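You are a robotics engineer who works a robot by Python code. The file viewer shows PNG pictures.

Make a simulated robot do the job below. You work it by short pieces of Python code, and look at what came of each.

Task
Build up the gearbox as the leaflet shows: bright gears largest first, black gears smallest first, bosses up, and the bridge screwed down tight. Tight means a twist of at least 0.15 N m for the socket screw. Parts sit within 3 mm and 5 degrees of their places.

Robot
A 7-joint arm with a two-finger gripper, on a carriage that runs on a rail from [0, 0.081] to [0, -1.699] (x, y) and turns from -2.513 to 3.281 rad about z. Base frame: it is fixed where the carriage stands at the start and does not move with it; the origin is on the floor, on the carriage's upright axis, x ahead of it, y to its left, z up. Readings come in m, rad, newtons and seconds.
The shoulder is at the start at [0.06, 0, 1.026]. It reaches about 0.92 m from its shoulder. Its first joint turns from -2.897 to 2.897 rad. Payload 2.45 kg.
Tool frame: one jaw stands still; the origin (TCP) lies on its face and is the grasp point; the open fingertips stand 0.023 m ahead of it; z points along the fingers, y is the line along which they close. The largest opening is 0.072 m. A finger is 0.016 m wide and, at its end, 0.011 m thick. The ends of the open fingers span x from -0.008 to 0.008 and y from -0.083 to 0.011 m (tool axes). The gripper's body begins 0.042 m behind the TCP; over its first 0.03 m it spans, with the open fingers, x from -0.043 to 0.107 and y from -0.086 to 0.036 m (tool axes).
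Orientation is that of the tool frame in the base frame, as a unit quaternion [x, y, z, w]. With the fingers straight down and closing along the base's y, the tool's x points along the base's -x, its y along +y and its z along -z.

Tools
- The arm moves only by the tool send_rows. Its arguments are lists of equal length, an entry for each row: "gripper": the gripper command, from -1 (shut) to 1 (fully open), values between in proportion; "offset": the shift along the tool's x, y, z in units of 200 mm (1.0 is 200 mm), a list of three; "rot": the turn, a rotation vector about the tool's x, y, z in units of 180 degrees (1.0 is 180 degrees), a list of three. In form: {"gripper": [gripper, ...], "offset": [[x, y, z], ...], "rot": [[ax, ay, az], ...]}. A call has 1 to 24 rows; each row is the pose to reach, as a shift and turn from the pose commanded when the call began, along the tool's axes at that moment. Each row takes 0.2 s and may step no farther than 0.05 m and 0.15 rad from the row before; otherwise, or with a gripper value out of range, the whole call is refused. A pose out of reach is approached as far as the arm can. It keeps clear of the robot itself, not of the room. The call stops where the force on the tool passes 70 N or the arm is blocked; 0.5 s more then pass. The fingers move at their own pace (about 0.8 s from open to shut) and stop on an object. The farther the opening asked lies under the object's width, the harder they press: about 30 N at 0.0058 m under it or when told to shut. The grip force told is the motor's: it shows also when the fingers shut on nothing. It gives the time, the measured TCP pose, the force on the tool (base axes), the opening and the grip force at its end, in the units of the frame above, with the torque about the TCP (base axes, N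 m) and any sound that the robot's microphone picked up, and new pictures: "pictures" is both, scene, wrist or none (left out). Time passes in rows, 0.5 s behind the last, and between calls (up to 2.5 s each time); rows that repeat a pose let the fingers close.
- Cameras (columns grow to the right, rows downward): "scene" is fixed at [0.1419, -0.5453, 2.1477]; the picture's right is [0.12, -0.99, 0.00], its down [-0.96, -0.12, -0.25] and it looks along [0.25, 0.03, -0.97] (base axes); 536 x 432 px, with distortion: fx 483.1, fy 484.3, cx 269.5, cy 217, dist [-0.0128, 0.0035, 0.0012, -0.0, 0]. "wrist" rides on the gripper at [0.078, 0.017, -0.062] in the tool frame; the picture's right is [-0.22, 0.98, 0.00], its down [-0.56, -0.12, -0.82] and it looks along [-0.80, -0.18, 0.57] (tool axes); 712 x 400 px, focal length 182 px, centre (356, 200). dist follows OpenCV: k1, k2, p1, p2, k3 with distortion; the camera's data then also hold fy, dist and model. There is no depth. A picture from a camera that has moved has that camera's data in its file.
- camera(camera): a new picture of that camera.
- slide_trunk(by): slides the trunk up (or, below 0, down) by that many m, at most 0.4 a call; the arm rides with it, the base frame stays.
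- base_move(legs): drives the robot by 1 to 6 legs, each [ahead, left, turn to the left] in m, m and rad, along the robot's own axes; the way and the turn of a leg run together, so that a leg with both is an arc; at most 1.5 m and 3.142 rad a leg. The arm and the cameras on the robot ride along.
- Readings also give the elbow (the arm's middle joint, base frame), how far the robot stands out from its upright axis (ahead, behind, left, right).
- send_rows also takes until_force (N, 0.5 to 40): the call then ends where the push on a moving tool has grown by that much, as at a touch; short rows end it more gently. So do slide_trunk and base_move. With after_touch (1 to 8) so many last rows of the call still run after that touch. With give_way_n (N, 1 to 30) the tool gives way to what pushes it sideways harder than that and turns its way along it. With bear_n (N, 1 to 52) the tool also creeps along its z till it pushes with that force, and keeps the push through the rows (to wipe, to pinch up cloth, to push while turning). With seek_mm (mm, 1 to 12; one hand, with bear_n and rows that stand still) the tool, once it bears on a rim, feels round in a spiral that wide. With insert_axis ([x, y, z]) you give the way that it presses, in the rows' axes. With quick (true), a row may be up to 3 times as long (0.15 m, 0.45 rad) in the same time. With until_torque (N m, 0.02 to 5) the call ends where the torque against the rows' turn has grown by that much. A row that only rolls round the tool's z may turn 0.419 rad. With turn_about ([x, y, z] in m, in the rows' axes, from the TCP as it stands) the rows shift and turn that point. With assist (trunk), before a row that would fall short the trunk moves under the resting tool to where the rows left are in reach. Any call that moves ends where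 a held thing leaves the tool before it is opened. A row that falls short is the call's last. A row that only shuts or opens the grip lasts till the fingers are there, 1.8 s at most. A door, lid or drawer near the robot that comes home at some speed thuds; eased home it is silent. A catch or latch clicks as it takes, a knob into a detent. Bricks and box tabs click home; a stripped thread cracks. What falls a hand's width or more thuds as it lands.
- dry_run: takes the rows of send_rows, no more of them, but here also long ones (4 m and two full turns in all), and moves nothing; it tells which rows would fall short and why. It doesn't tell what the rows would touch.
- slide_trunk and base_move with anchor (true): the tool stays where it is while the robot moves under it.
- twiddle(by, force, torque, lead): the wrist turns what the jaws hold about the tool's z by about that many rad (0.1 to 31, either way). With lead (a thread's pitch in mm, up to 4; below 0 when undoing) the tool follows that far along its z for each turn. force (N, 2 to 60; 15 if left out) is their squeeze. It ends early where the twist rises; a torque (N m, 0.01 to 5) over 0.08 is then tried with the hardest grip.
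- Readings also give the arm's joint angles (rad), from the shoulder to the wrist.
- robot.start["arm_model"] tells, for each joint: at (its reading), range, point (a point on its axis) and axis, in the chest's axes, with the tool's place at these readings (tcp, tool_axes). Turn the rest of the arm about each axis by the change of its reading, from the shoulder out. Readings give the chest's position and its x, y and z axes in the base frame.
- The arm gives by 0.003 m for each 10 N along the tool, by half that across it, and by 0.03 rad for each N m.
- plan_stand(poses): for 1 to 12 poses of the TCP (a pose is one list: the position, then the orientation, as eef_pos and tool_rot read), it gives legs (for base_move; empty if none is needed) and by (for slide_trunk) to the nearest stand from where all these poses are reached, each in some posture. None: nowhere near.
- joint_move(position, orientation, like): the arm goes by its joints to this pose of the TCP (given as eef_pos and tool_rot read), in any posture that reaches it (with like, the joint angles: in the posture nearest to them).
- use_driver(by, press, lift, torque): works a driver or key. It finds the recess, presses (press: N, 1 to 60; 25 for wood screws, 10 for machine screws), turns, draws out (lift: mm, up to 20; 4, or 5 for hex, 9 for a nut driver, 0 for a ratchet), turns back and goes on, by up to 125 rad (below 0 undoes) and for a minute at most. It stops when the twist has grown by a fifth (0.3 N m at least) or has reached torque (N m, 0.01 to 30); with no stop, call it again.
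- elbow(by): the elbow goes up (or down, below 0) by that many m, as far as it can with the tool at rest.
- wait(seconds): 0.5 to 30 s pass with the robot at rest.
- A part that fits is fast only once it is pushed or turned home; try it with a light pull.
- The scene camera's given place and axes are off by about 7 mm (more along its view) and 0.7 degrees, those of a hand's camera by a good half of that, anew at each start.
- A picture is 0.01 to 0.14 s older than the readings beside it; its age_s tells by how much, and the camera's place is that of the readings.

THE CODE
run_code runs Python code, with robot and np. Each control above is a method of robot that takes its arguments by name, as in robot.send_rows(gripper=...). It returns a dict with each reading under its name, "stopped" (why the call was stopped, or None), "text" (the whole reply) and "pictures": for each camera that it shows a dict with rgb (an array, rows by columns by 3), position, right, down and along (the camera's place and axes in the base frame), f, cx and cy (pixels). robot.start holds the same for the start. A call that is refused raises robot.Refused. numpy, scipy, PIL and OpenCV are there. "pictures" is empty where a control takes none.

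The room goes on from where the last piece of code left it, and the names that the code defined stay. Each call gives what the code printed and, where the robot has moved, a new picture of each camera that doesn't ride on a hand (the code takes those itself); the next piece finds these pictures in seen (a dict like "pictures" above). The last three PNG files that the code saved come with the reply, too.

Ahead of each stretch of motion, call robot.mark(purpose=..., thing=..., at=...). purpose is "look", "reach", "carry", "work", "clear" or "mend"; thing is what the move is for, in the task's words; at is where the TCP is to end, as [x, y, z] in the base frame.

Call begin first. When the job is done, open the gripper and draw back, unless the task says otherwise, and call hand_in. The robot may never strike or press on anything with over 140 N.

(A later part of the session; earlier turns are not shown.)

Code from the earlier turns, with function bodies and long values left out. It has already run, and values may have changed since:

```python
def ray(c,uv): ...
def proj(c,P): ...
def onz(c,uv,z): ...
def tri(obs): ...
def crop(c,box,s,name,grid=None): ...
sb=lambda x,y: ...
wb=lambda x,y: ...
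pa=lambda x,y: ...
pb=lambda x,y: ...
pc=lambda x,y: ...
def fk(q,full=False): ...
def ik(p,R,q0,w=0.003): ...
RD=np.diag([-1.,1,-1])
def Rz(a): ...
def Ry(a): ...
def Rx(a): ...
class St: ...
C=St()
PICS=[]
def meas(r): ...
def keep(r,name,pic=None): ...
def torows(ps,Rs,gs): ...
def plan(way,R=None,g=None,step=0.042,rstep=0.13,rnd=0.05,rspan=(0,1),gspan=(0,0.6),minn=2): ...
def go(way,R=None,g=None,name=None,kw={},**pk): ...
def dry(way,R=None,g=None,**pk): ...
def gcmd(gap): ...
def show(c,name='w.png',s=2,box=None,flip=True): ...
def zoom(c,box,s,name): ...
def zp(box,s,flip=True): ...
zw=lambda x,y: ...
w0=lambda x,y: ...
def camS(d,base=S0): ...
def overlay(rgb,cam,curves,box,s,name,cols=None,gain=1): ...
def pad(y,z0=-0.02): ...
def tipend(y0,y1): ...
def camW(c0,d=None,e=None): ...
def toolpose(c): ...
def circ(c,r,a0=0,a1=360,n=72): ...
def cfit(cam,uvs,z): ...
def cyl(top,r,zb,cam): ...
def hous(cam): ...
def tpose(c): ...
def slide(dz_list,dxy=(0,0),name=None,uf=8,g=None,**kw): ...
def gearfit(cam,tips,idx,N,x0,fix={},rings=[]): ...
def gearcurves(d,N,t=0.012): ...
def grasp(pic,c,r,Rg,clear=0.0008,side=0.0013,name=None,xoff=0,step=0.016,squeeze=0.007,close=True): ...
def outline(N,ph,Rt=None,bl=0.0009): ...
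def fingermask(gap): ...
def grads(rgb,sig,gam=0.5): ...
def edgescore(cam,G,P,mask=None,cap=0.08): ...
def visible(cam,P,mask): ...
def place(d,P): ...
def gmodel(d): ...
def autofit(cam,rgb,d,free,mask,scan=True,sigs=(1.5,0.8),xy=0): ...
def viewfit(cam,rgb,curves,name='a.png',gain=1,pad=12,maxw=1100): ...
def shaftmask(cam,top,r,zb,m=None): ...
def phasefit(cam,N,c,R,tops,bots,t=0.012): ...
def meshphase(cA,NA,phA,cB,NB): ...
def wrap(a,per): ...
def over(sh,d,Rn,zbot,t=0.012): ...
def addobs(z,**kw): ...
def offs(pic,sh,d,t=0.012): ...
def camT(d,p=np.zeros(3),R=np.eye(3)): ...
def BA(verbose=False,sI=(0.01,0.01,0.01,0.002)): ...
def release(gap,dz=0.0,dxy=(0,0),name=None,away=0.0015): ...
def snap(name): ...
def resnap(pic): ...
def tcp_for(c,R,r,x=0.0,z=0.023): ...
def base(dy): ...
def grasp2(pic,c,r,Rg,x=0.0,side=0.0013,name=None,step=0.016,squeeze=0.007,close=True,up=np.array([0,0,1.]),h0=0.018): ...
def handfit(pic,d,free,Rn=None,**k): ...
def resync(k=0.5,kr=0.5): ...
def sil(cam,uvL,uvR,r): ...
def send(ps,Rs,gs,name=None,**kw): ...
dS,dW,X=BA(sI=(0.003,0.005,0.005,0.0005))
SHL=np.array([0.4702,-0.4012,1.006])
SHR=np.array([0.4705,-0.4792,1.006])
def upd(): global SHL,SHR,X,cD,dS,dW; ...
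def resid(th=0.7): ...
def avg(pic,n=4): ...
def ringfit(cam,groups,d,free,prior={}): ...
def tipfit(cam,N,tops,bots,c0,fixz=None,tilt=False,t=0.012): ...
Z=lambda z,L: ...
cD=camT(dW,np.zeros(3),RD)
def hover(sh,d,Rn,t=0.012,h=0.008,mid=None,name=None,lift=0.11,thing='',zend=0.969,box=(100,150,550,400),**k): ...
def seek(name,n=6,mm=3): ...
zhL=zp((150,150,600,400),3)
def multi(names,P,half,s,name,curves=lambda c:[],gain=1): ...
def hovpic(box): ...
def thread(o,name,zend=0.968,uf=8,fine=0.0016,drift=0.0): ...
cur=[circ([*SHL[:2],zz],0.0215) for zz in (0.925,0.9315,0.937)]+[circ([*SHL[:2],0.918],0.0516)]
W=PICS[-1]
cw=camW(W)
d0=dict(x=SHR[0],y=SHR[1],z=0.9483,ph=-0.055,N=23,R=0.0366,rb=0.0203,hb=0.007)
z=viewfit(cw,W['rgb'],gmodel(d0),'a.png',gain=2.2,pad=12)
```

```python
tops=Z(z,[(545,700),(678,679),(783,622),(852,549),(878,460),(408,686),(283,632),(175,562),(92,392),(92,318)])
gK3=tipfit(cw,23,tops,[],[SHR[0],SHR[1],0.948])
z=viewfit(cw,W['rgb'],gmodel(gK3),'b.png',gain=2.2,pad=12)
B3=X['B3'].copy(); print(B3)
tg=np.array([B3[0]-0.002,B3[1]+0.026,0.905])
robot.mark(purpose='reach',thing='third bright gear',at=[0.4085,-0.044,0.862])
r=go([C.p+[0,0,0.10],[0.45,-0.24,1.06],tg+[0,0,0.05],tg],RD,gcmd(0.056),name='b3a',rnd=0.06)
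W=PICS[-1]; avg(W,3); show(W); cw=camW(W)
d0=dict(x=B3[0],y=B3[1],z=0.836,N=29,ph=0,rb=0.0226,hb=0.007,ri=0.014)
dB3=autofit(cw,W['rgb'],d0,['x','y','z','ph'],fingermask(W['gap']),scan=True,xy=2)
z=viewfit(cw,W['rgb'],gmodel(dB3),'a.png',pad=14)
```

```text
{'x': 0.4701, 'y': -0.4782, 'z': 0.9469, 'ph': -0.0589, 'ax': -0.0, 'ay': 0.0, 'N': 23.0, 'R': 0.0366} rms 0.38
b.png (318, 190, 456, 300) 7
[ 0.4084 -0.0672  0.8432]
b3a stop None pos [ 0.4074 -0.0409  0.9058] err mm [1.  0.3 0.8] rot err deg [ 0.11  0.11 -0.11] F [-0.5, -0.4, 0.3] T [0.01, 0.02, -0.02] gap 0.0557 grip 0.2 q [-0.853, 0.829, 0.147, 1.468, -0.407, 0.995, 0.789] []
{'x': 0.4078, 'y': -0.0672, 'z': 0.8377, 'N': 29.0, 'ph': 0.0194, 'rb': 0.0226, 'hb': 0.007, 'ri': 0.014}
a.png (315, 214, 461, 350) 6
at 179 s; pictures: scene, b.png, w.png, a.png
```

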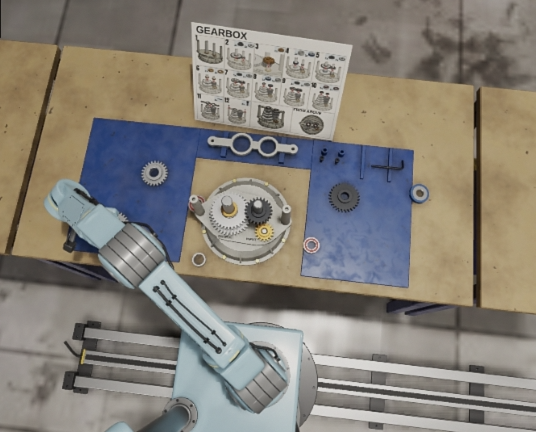

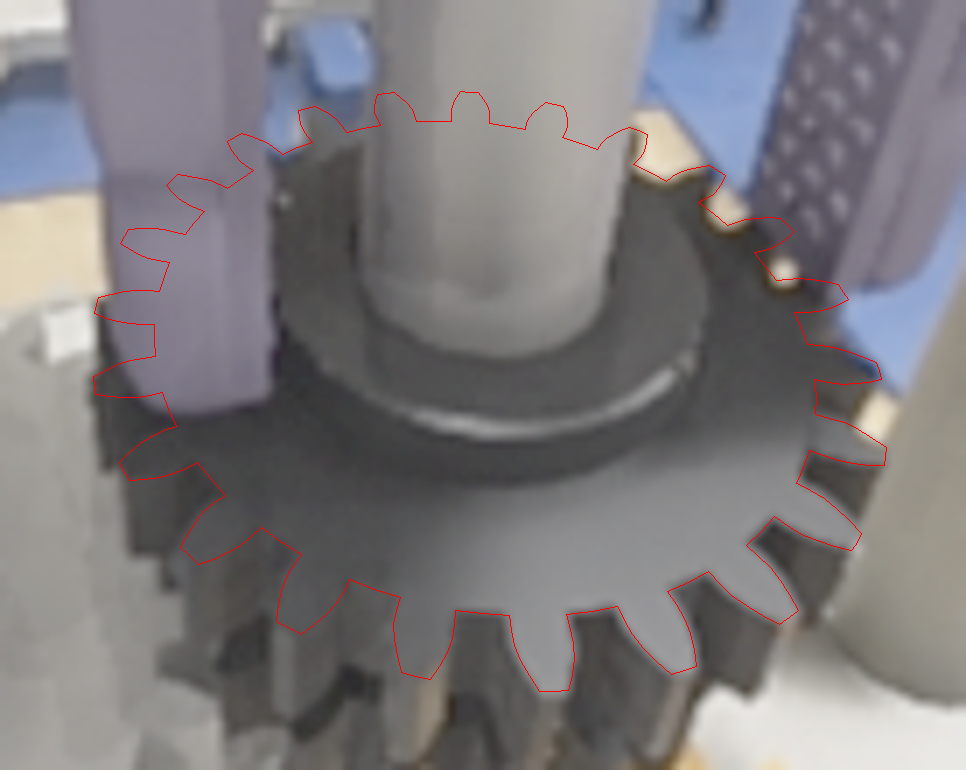

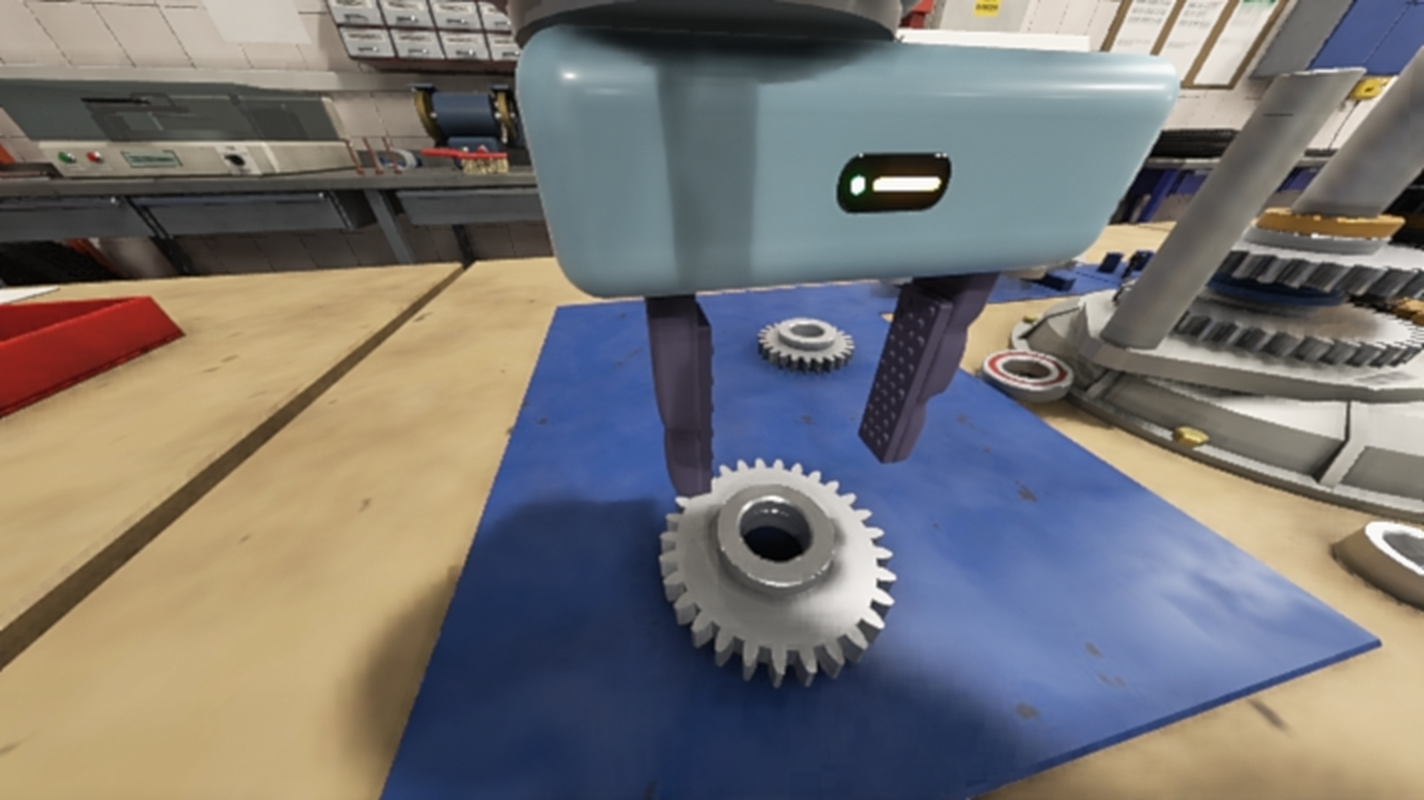

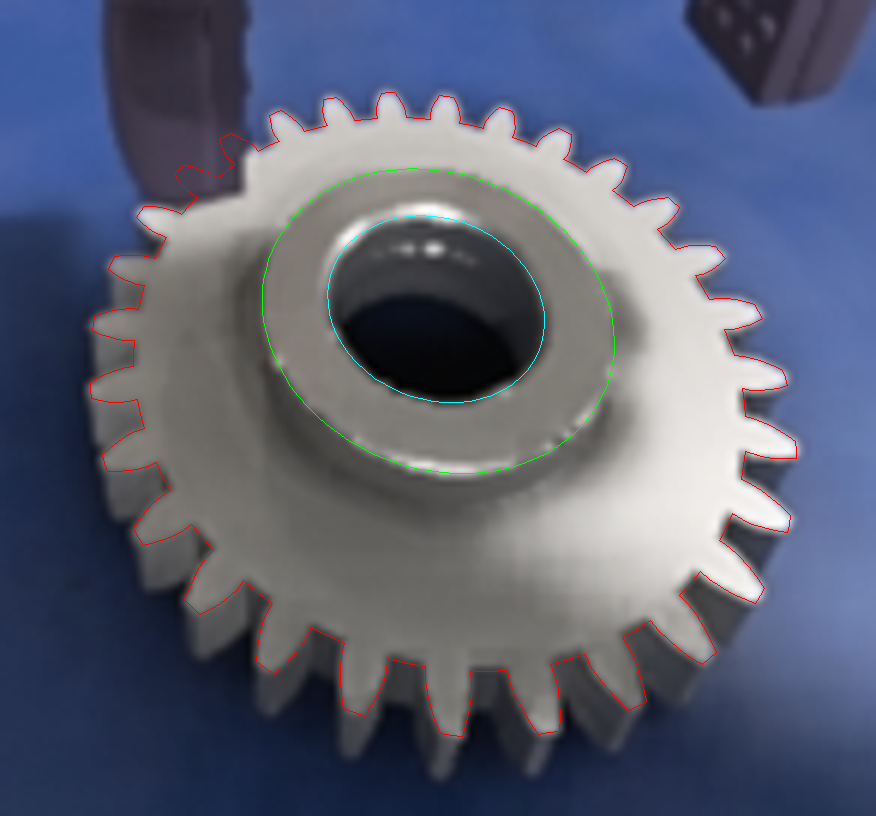

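```python
phB=meshphase(SHR,23,-0.058,SHL,29); P=2*np.pi/29
dl=(phB-dB3['ph']+P/2)%P-P/2; print(phB%P,np.degrees(dl))
Rg=Rz(-np.degrees(dl))@RD
c=np.array([dB3['x']-0.0002,dB3['y'],0.8393])
r=grasp2(W,c,0.0230,Rg,name='b3b',side=0.0015)
W=PICS[-1]; avg(W,3)
d0=dict(x=0,y=-0.0222,z=-0.0248,N=29,ph=phB%P,rb=0.0226,hb=0.007,ri=0.014,ax=0,ay=0)
dh=autofit(cD,W['rgb'],d0,['x','y','z','ph','ax','ay'],fingermask(W['gap']),scan=True)
z=viewfit(cD,W['rgb'],gmodel(dh),'a.png',pad=12)
```

```text
0.04688098833633225 1.5727197733139084
b3b stop None pos [ 0.4074 -0.0453  0.8624] err mm [-0.2 -1.7  0.7] rot err deg [ 0.11 -0.    0.2 ] F [0.9, -0.4, 0.3] T [-0.01, 0.01, -0.02] gap 0.0448 grip 29.6 q [-0.853, 0.89, 0.134, 1.494, -0.38, 0.892, 0.841] []
{'x': 0.0002, 'y': -0.0223, 'z': -0.026, 'N': 29.0, 'ph': 0.0447, 'rb': 0.0226, 'hb': 0.007, 'ri': 0.014, 'ax': -0.0025, 'ay': -0.0066}
a.png (305, 183, 474, 317) 6
at 181 s; pictures: scene, a.png
```

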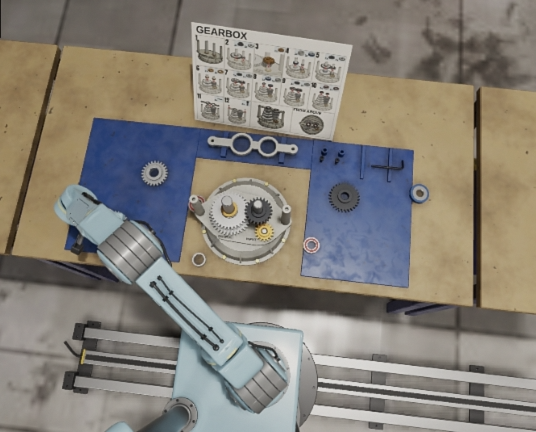

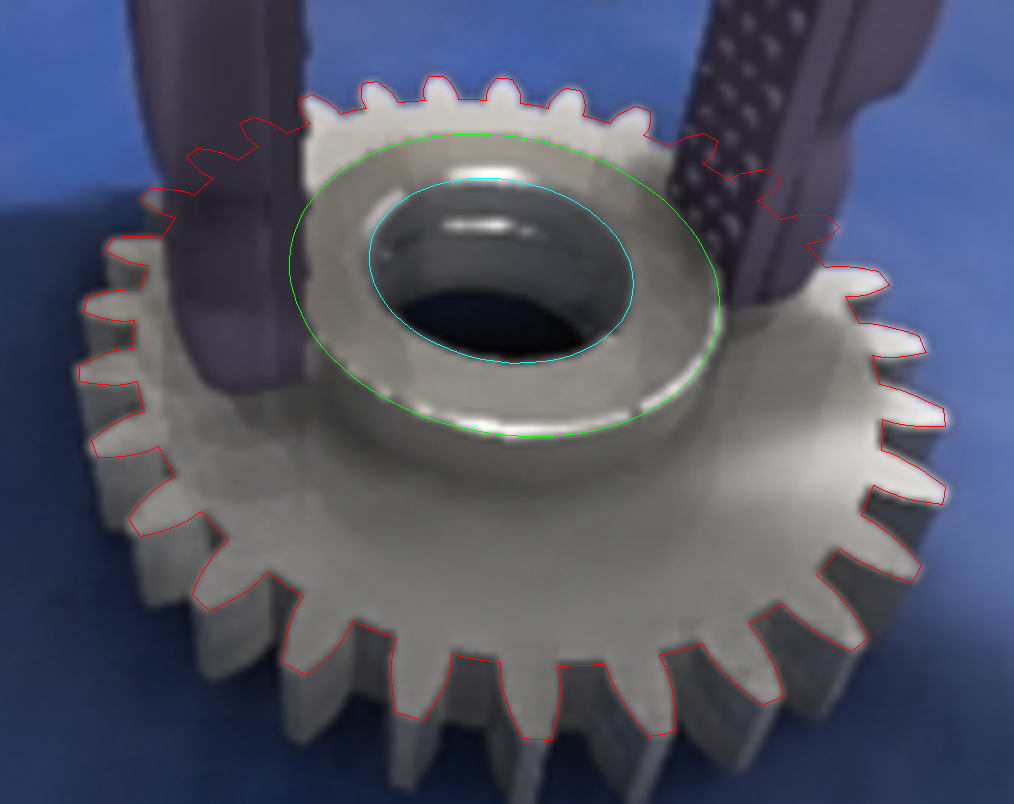

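```python
W=hover(np.array([0.4694,-0.4004,1.0066]),dh,RD,t=0.012,h=0.009,name='b3c',lift=0.15,mid=[0.44,-0.20,1.08],thing='third bright gear',zend=0.974,box=(150,150,600,400))
dh=autofit(cD,W['rgb'],dh,['x','y','z','ph','ax','ay'],fingermask(W['gap']),scan=False)
z=viewfit(cD,W['rgb'],gmodel(dh),'b.png',pad=25)
```

```text
b3c stop None pos [ 0.4707 -0.3796  1.0552] err mm [ 1.5 -1.5  1.6] rot err deg [ 0.11  0.34 -0.46] F [-0.8, -0.5, -5.4] T [0.12, -0.02, -0.01] gap 0.0448 grip 29.5 q [-0.288, 0.293, 0.054, 1.927, -0.305, 1.084, 0.068] []
{'x': 0.0001, 'y': -0.0223, 'z': -0.0261, 'N': 29.0, 'ph': 0.0447, 'rb': 0.0226, 'hb': 0.007, 'ri': 0.014, 'ax': 0.0041, 'ay': -0.001}
b.png (292, 170, 487, 330) 5
at 185 s; pictures: scene, a.png, b.png
```

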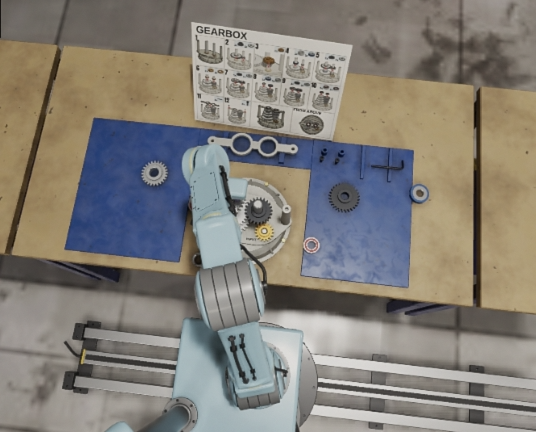

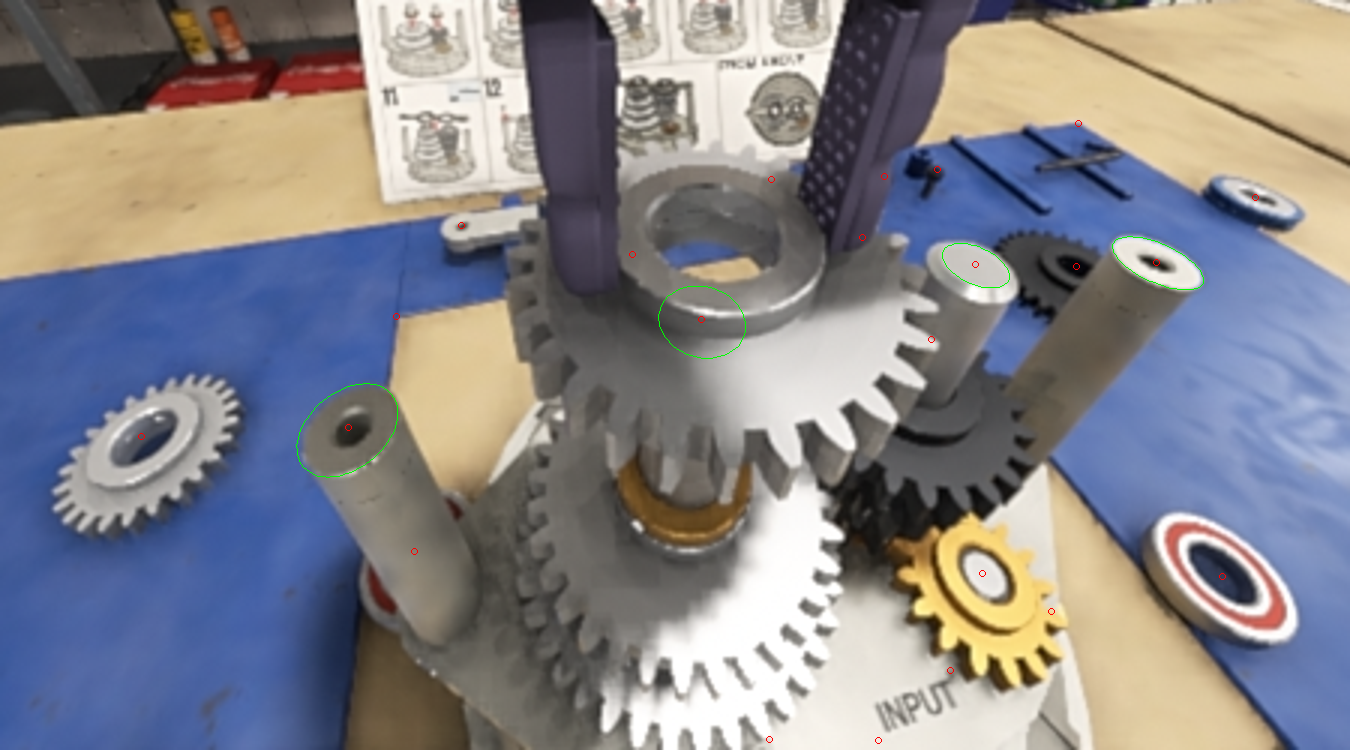

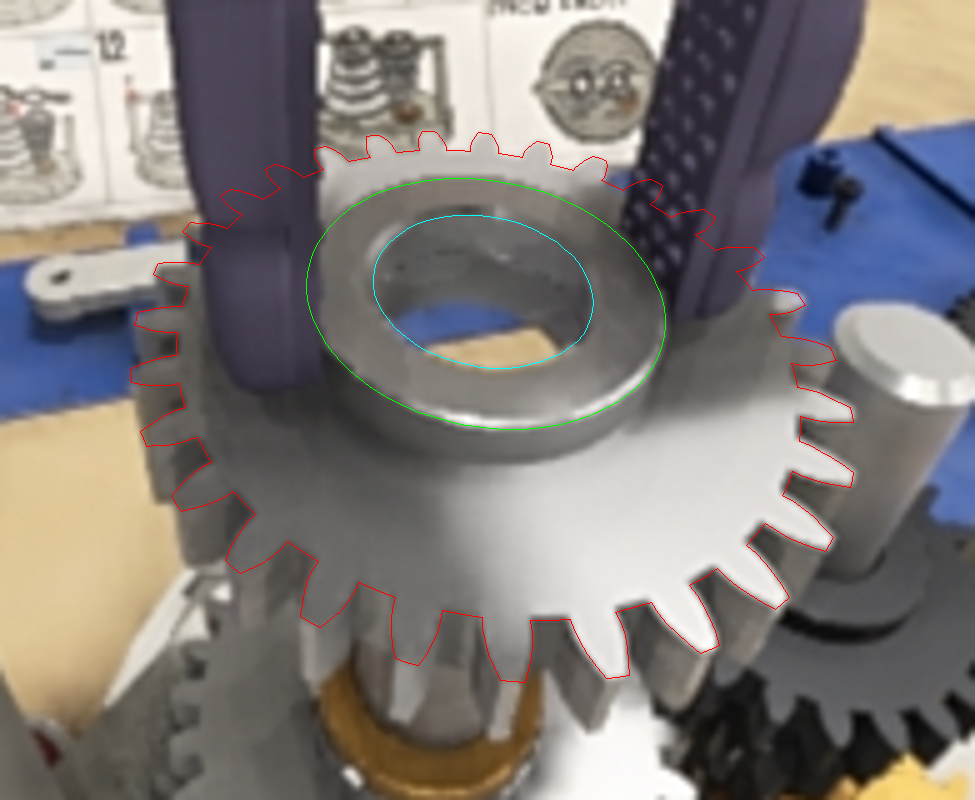

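```python
addobs(zhL,postL=(350,430),postR=(1157,264),shR=(975,266),pin=(984,574),redR=(1222,578),brL=(462,225),matL_in=(396,316),K4=(1077,268),B4=(143,438),blueR=(1256,198))
upd(); o=offs(W,SHL,dh); print(C.p,tpose(W)[0])
```

```text
scene [-0.0008 -0.0056  0.0123  0.0037  0.0033 -0.0113] -0.0001684130486349246 wrist [ 0.0012 -0.0009 -0.0009 -0.005   0.0011 -0.0096 -0.0003  0.0006 -0.0023 -0.0001  0.0009] [0.0005 0.0004 0.0006 0.0013 0.002  0.001  0.0018 0.0029 0.0037 0.0004] rms 0.7234041477370409 cost 130.1744228620795
{'shR': array([ 0.47  , -0.4793,  1.0063]), 'shL': array([ 0.4688, -0.4006,  1.0069]), 'postL': array([ 0.4696, -0.3147,  0.9908]), 'postR': array([ 0.4698, -0.5516,  0.9904])} [ 0.4694 -0.4009  1.0066] [ 0.4694 -0.4789  1.0066]
part underside [ 0.47   -0.4011  1.0173] shaft [ 0.4694 -0.4009  1.0066] shift mm [ -0.6   0.2 -10.7] e [0.0003 0.0001 0.0004 0.0002 0.0002 0.0002]
[ 0.4692 -0.3781  1.0536] [ 0.4702 -0.3788  1.0555]
at 185 s; pictures: none, as the robot has not moved
```

```python
r=thread(np.array([-0.0003,0.0004,-0.0100]),'b3d',zend=0.971,uf=9)
W=PICS[-1]; show(W)
```

```text
b3d stop None pos [ 0.4703 -0.3774  0.9736] err mm [1.4 0.3 2.6] rot err deg [-0.    0.23 -0.46] F [1.4, -0.2, -0.4] T [0.07, -0.01, 0.0] gap 0.044 grip 29.3 q [-0.295, 0.415, 0.049, 2.039, -0.237, 0.805, 0.164] []
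at 189 s; pictures: scene, w.png
```

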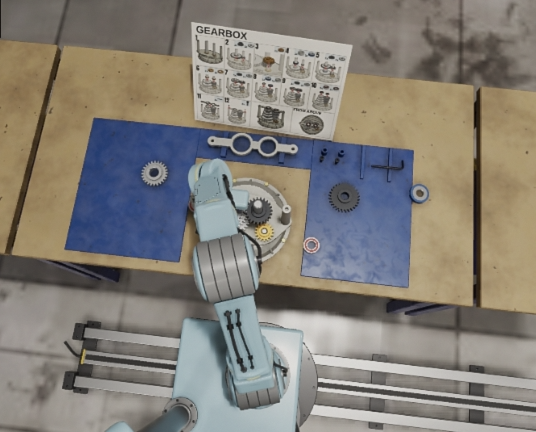

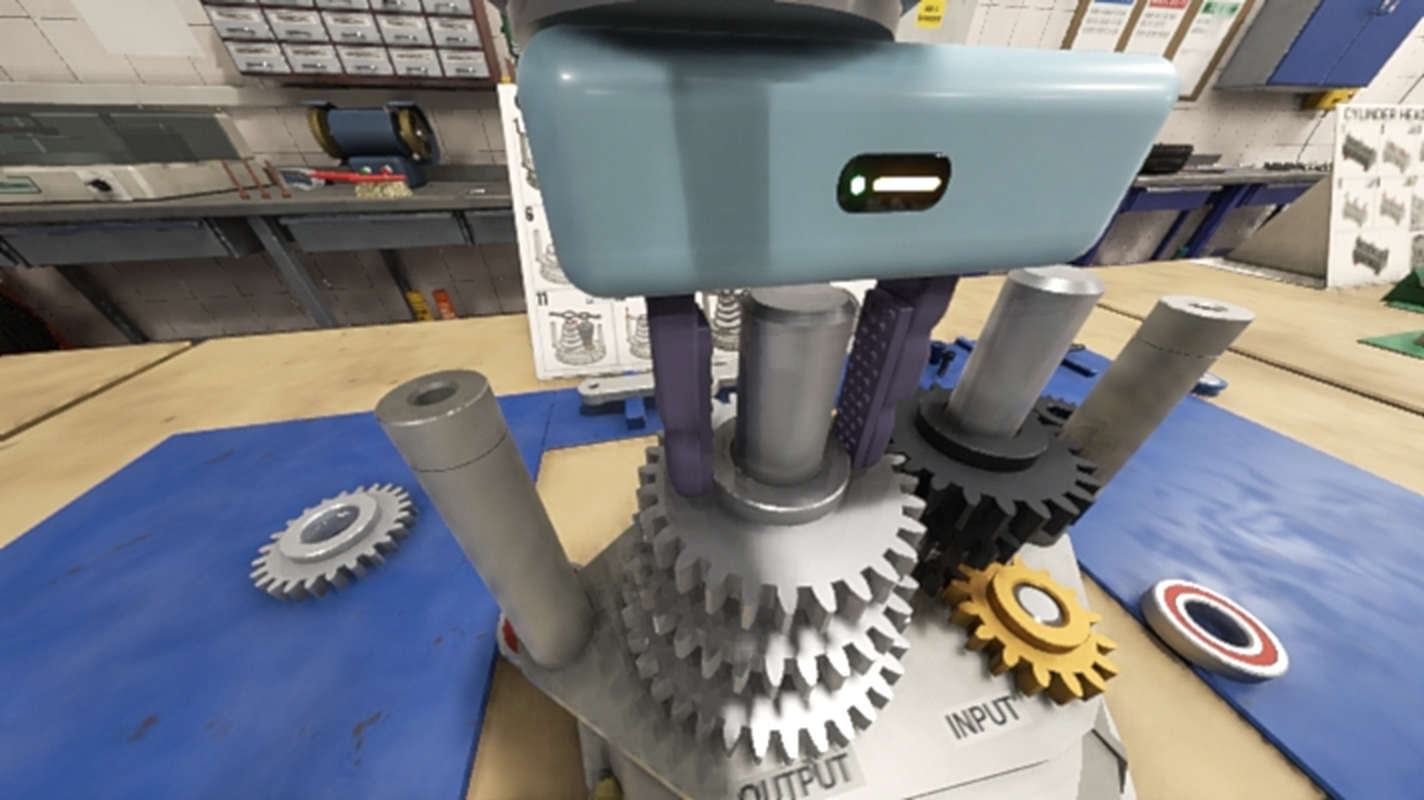

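```python
robot.mark(purpose='clear',thing='third bright gear',at=[0.469,-0.375,1.06])
r=release(0.054,name='b3e',away=0.003,dz=-0.001)
W=PICS[-1]; avg(W,3); cw=camW(W)
d0=dict(x=SHL[0],y=SHL[1],z=0.948,N=29,ph=0.045,rb=0.0226,hb=0.007)
gB3=autofit(cw,W['rgb'],d0,['x','y','z','ph'],fingermask(W['gap']),scan=False)
overlay(W['rgb'],cw,gmodel(gB3)+gmodel(gK3),(300,170,580,330),4,'a.png',gain=1.6)
```

```text
b3e stop None pos [ 0.4695 -0.3742  0.9723] err mm [0.6 0.5 0.3] rot err deg [-0.    0.23  0.11] F [0.0, 0.3, 0.8] T [-0.04, 0.0, 0.0] gap 0.0535 grip 0.1 q [-0.3, 0.419, 0.052, 2.037, -0.237, 0.803, 0.164] []
[]
{'x': 0.4696, 'y': -0.3997, 'z': 0.9475, 'N': 29.0, 'ph': 0.0469, 'rb': 0.0226, 'hb': 0.007}
at 190 s; pictures: scene, a.png
```

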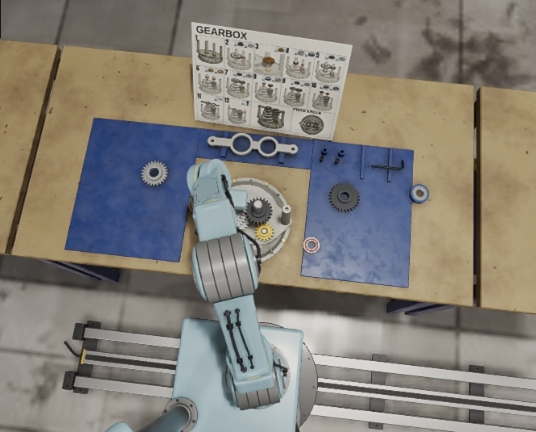

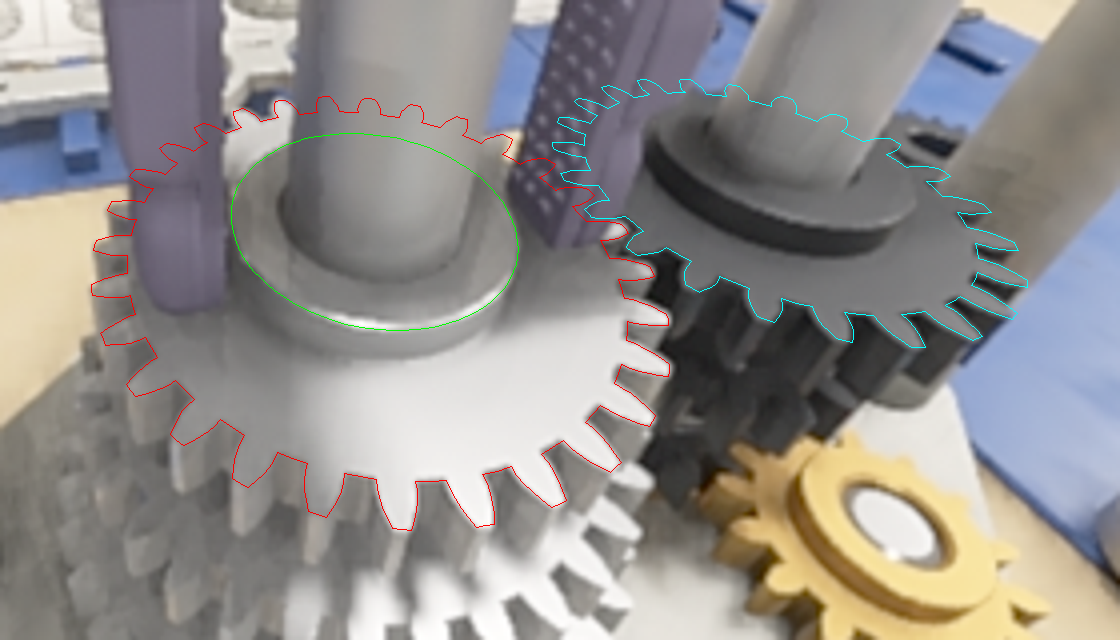

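```python
S=X['steelL'].copy()
tg=np.array([S[0]-0.001,S[1]+0.023,0.893])
robot.mark(purpose='reach',thing='steel spacer',at=[0.343,-0.304,0.849])
r=go([C.p+[0,0,0.045],[0.385,-0.365,1.01],tg+[0,0,0.05],tg],RD,gcmd(0.049),name='s2a',rnd=0.04,gspan=(0.3,0.8))
W=PICS[-1]; avg(W,3); show(W); cw=camW(W)
d0=dict(x=S[0],y=S[1],z=0.835,ax=0,ay=0,h=-0.013,ri=0.0138,r=0.019)
z=viewfit(cw,W['rgb'],[place(d0,circ([0,0,0],d0['r']))],'a.png',pad=22)
```

```text
s2a stop None pos [ 0.3407 -0.3009  0.8934] err mm [-1.  -0.1  0.4] rot err deg [0.11 0.46 0.  ] F [-1.2, 0.6, 0.3] T [0.02, 0.02, 0.0] gap 0.0488 grip 0.0 q [-0.602, 0.471, 0.073, 2.346, -0.185, 0.386, 0.658] []
a.png (336, 220, 429, 306) 10
at 192 s; pictures: scene, w.png, a.png
```

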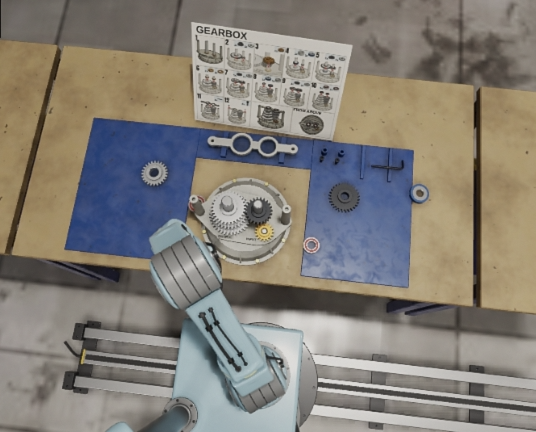

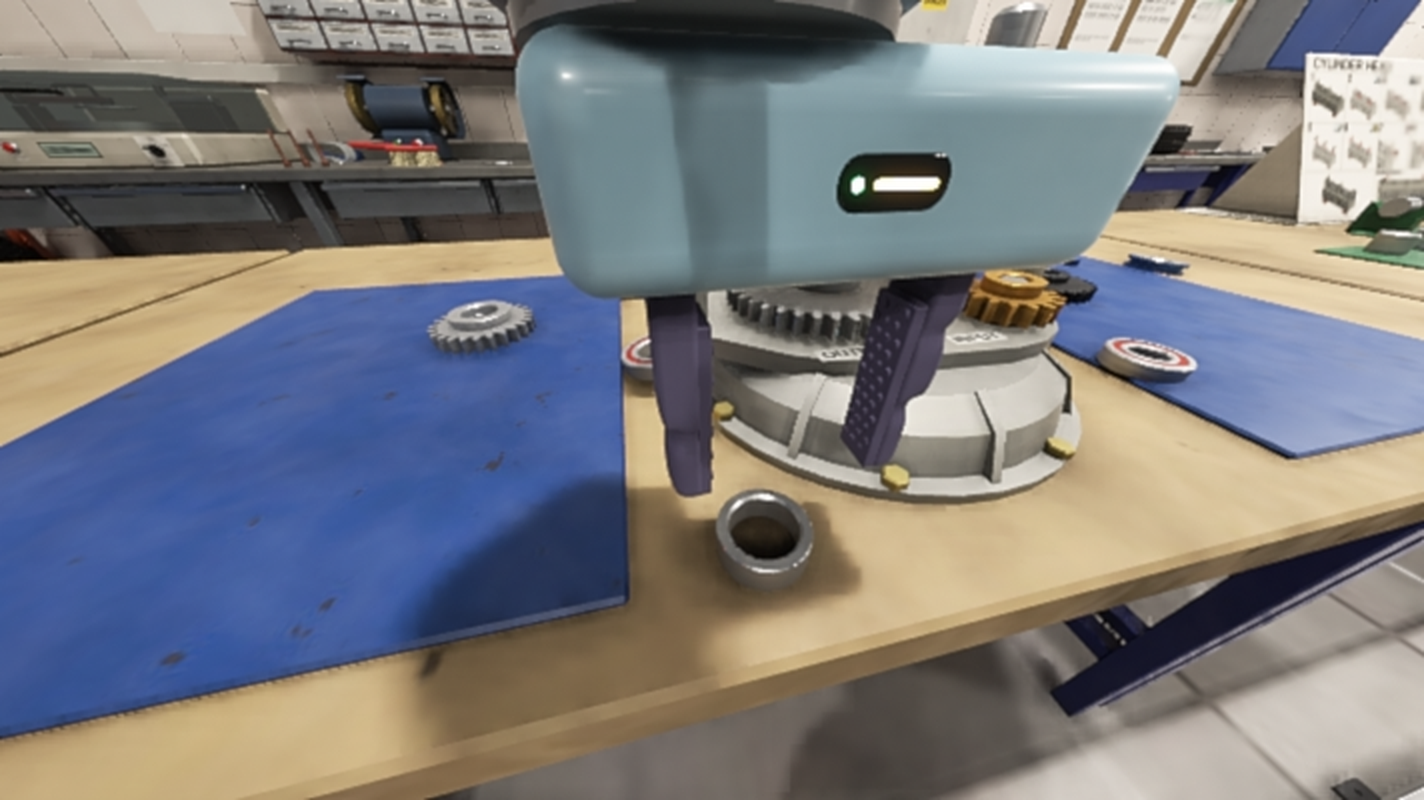

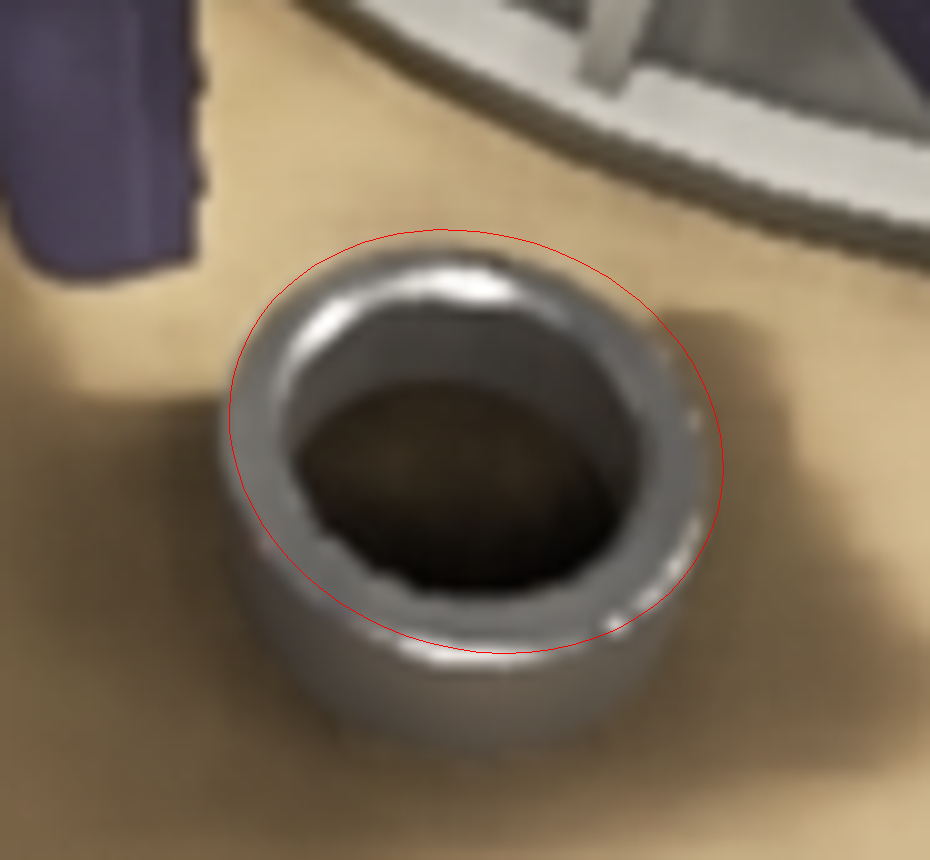

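```python
top=Z(z,[(222,420),(240,345),(300,280),(380,250),(470,247),(560,272),(640,330),(695,410),(708,490),(690,565),(625,632),(500,668),(400,652),(320,605)])
bot=Z(z,[(300,690),(380,740),(480,757),(570,735),(640,680)])
itop=Z(z,[(320,530),(400,585),(480,597),(570,580),(630,510)]); ibot=Z(z,[(320,425),(380,388),(450,380),(520,402),(580,455)])
dS2=ringfit(cw,[('r',0,top),('r','h',bot),('ri',0,itop),('ri','h',ibot)],d0,['x','y','z','h','ri','r'],prior=dict(z=(0.8345,0.0004)))
c=np.array([dS2['x'],dS2['y'],0.8252])
r=grasp2(W,c,0.019,RD,name='s2b',side=0.0015)
W=PICS[-1]; avg(W,3)
dh=dict(x=0,y=-0.0183,z=-0.0145,ax=0,ay=0,h=-0.013,ri=dS2['ri'],r=dS2['r'])
rc=lambda d:[place(d,circ([0,0,0],d['r'])),place(d,circ([0,0,0],d['ri'])),place(d,circ([0,0,d['h']],d['r'])),place(d,circ([0,0,d['h']],d['ri']))]
z=viewfit(cD,W['rgb'],rc(dh),'a.png',pad=12)
```

```text
{'x': 0.342, 'y': -0.3225, 'z': 0.8345, 'ax': 0.0, 'ay': 0.0, 'h': -0.0121, 'ri': 0.0138, 'r': 0.0188} sd [0.0003 0.0002 0.0004 0.0003 0.0001 0.0001] rms px 0.22
s2b stop None pos [ 0.3411 -0.3025  0.849 ] err mm [-1.7  0.3  1.4] rot err deg [0.   0.46 0.  ] F [0.1, 0.5, 0.4] T [0.01, 0.03, 0.01] gap 0.0367 grip 29.6 q [-0.62, 0.592, 0.044, 2.356, -0.161, 0.232, 0.703] []
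a.png (340, 192, 425, 272) 10
at 195 s; pictures: scene, a.png
```

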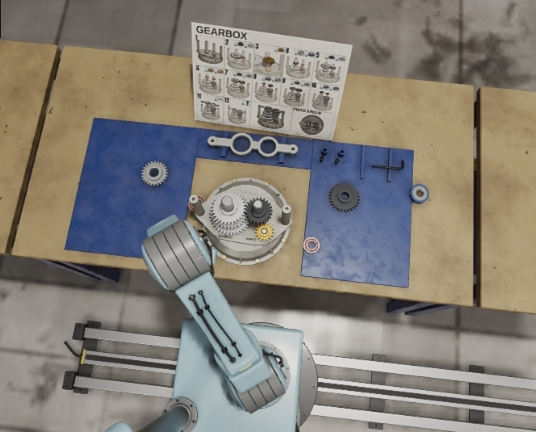

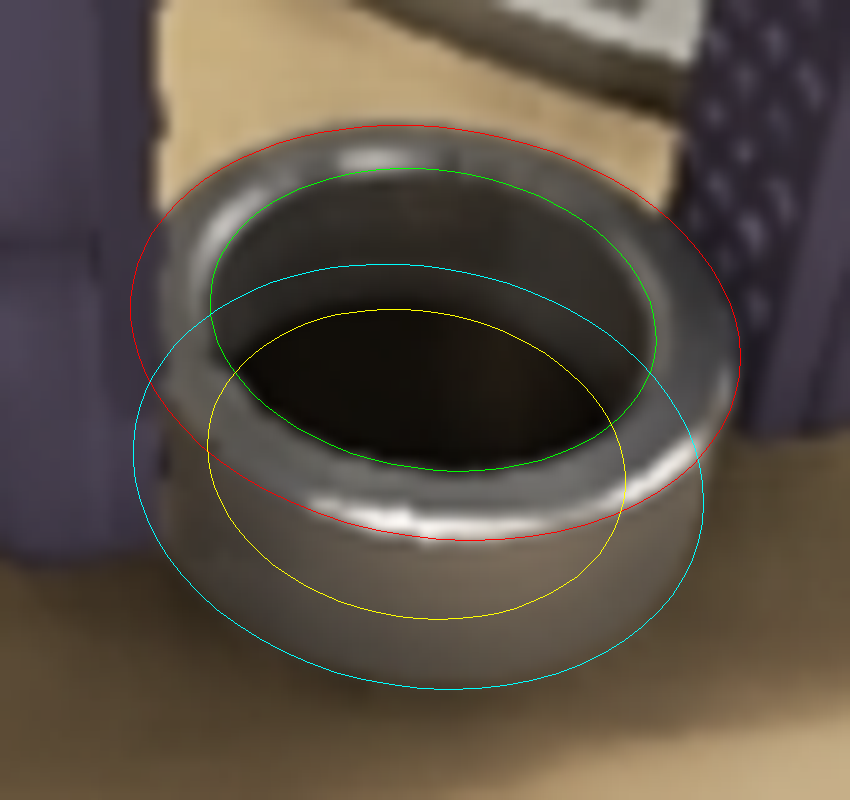

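```python
EL=np.array([0.4696,-0.4001,1.0066]); ER=np.array([0.4700,-0.4786,1.0066])
W=hover(EL,dh,RD,t=0.0125,h=0.007,name='s2c',lift=0.20,thing='steel spacer',zend=0.982,box=(150,150,600,400))
z=viewfit(cD,W['rgb'],rc(dh),'b.png',pad=16)
```

```text
s2c stop None pos [ 0.4719 -0.3809  1.0406] err mm [2.3 0.9 0. ] rot err deg [0.11 0.11 0.11] F [-0.4, -0.4, -0.6] T [-0.01, -0.01, 0.0] gap 0.0367 grip 29.5 q [-0.311, 0.311, 0.016, 1.951, -0.281, 1.031, 0.056] []
b.png (336, 188, 429, 276) 10
at 197 s; pictures: scene, a.png, b.png
```

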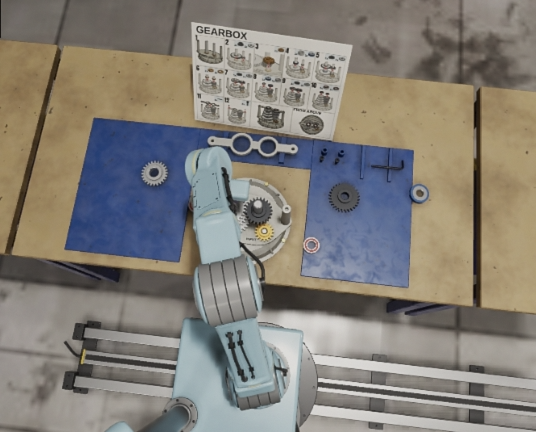

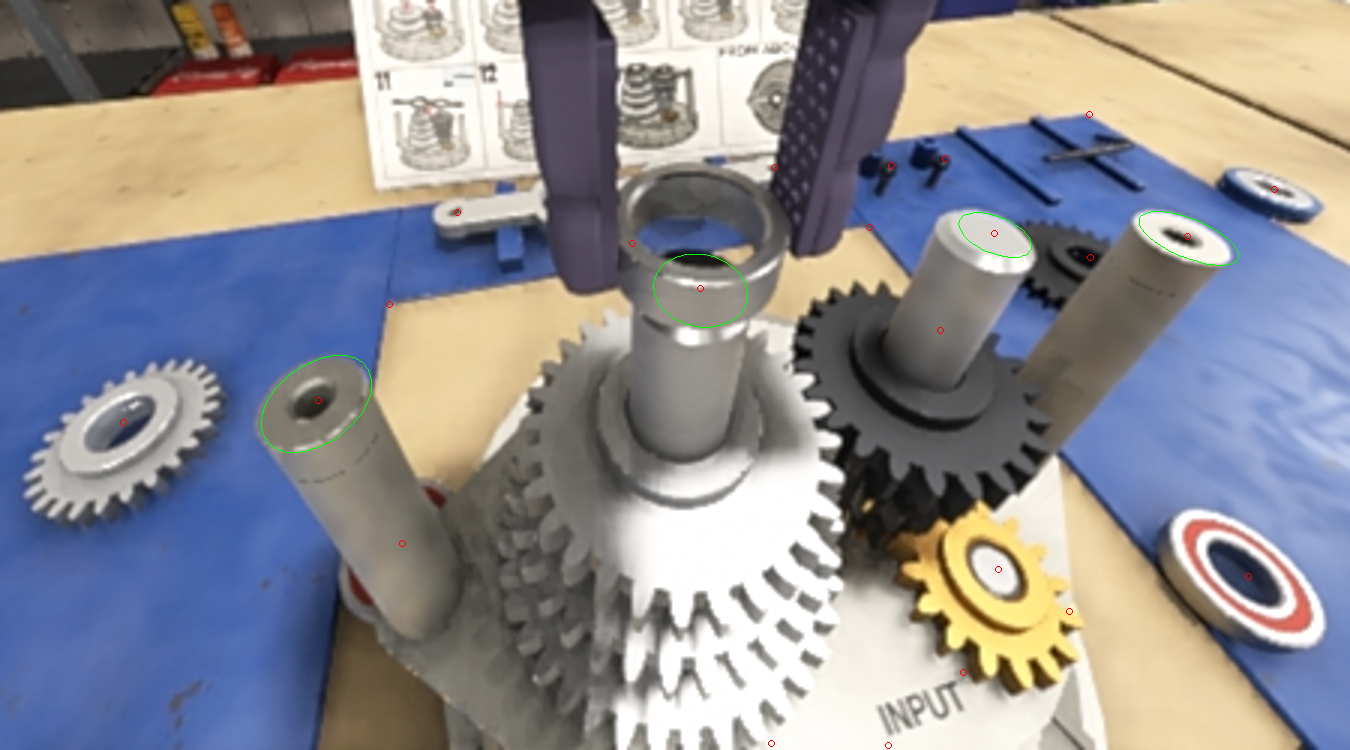

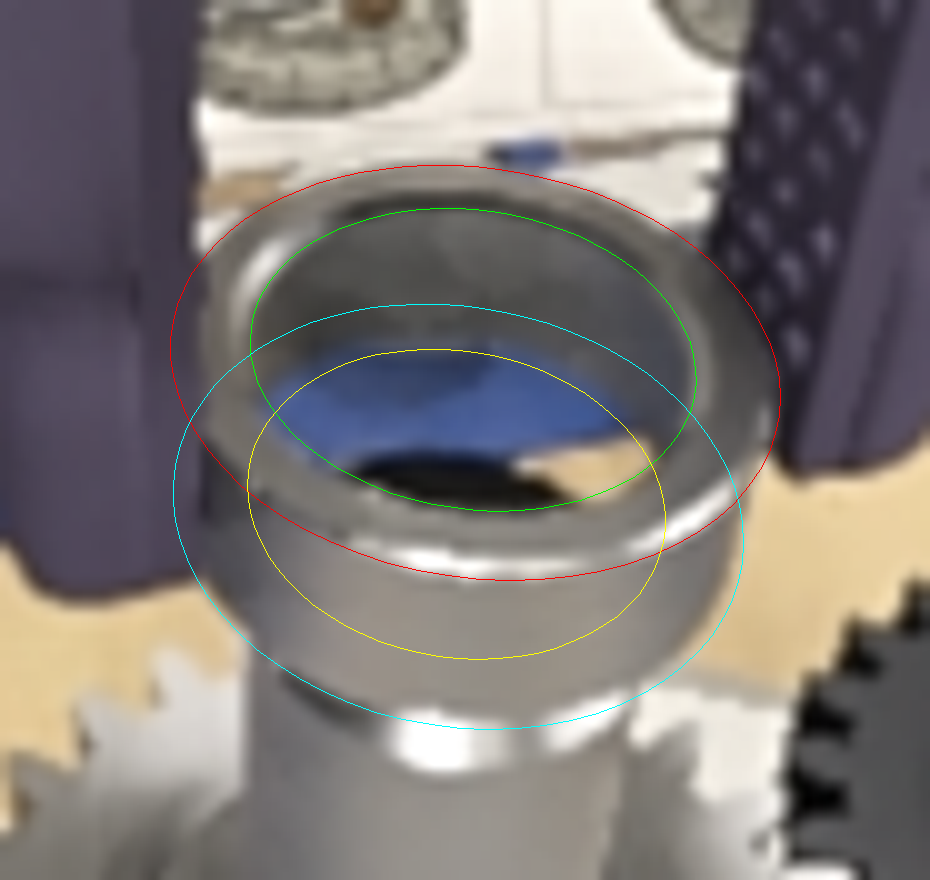

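```python
addobs(zhL,postL=(313,402),postR=(1181,237),shR=(989,233),pin=(995,569),redR=(1241,577),brL=(453,212),matL_in=(385,303),K4=(1083,257),B4=(118,423),blueR=(1270,188))
upd(); dh['h']=-0.012; o=offs(W,EL,dh,t=0.012); print(C.p,tpose(W)[0])
cw=camW(W); overlay(W['rgb'],cw,[circ(X['shL'],.0105),circ(X['shL']-[0,0,0.002],.013),circ(EL-[0,0,0.002],.013)],(335,200,430,290),10,'b.png')
```

```text
scene [-0.0008 -0.0055  0.0125  0.0037  0.0033 -0.0113] -0.00016974711244353415 wrist [ 0.0012 -0.0008 -0.0009 -0.0049  0.0011 -0.0096 -0.0004  0.0009 -0.0022 -0.0001  0.001 ] [0.0005 0.0004 0.0006 0.0012 0.0019 0.001  0.0018 0.0029 0.0037 0.0004] rms 0.7420721871611112 cost 141.31487608483098
{'shR': array([ 0.4701, -0.4792,  1.0063]), 'shL': array([ 0.4688, -0.4005,  1.0069]), 'postL': array([ 0.4696, -0.3147,  0.9908]), 'postR': array([ 0.4698, -0.5516,  0.9903])} [ 0.4694 -0.4009  1.0066] [ 0.4695 -0.4789  1.0066]
part underside [ 0.4712 -0.4005  1.0144] shaft [ 0.4696 -0.4001  1.0066] shift mm [-1.6  0.4 -7.8] e [-0.     -0.001  -0.0001 -0.0025  0.0012 -0.0025]
[ 0.4696 -0.3818  1.0406] [ 0.4712 -0.3822  1.0409]
at 197 s; pictures: b.png
```

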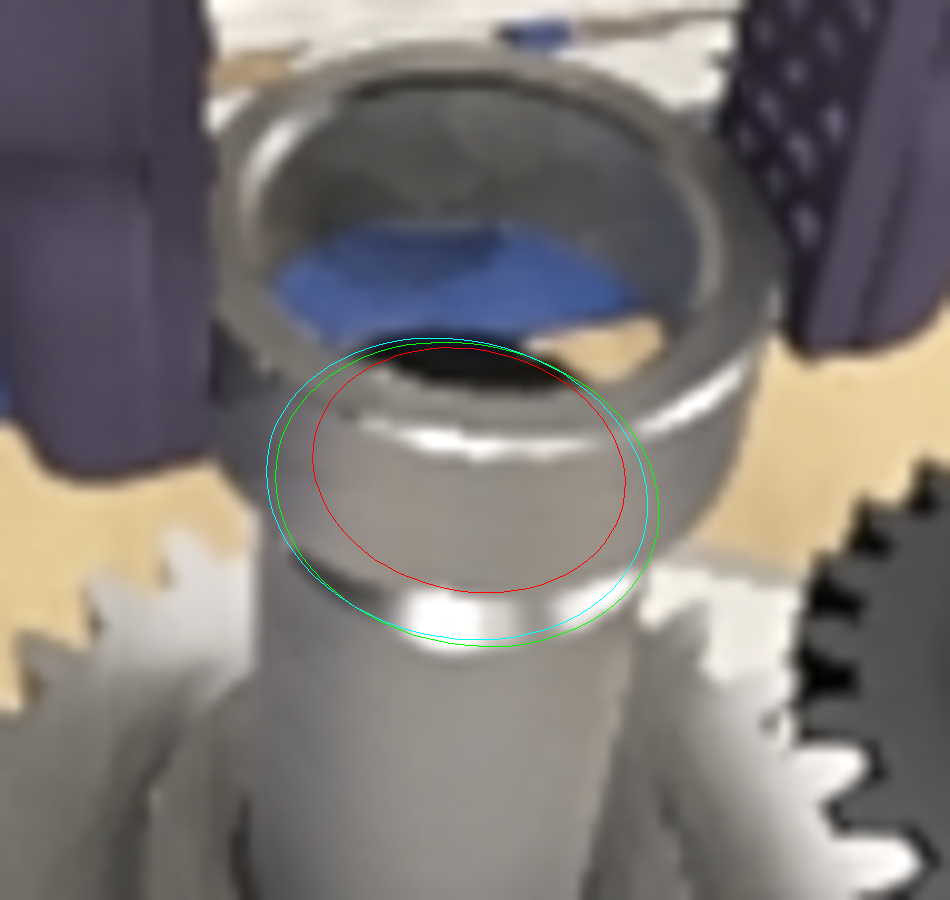

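```python
r=thread(np.array([-0.0012,0.0004,-0.0075]),'s2d',zend=0.979,uf=7)
W=PICS[-1]; show(W)
```

```text
s2d stop stopped in row 13: the force on the tool changed by as much as was asked; the commanded pose now lies on the row's line, as far along as the tool got pos [ 0.4698 -0.3815  0.9838] err mm [ 1.4 -0.1  4.8] rot err deg [0.11 0.11 0.11] F [0.5, -0.1, 0.4] T [-0.03, 0.01, -0.02] gap 0.0367 grip 29.2 q [-0.314, 0.394, 0.016, 2.032, -0.227, 0.836, 0.12] ["stopped in row 13: the force on the tool changed by as much as was asked; the commanded pose now lies on the row's line, as far along as the tool got"]
at 201 s; pictures: scene, w.png
```

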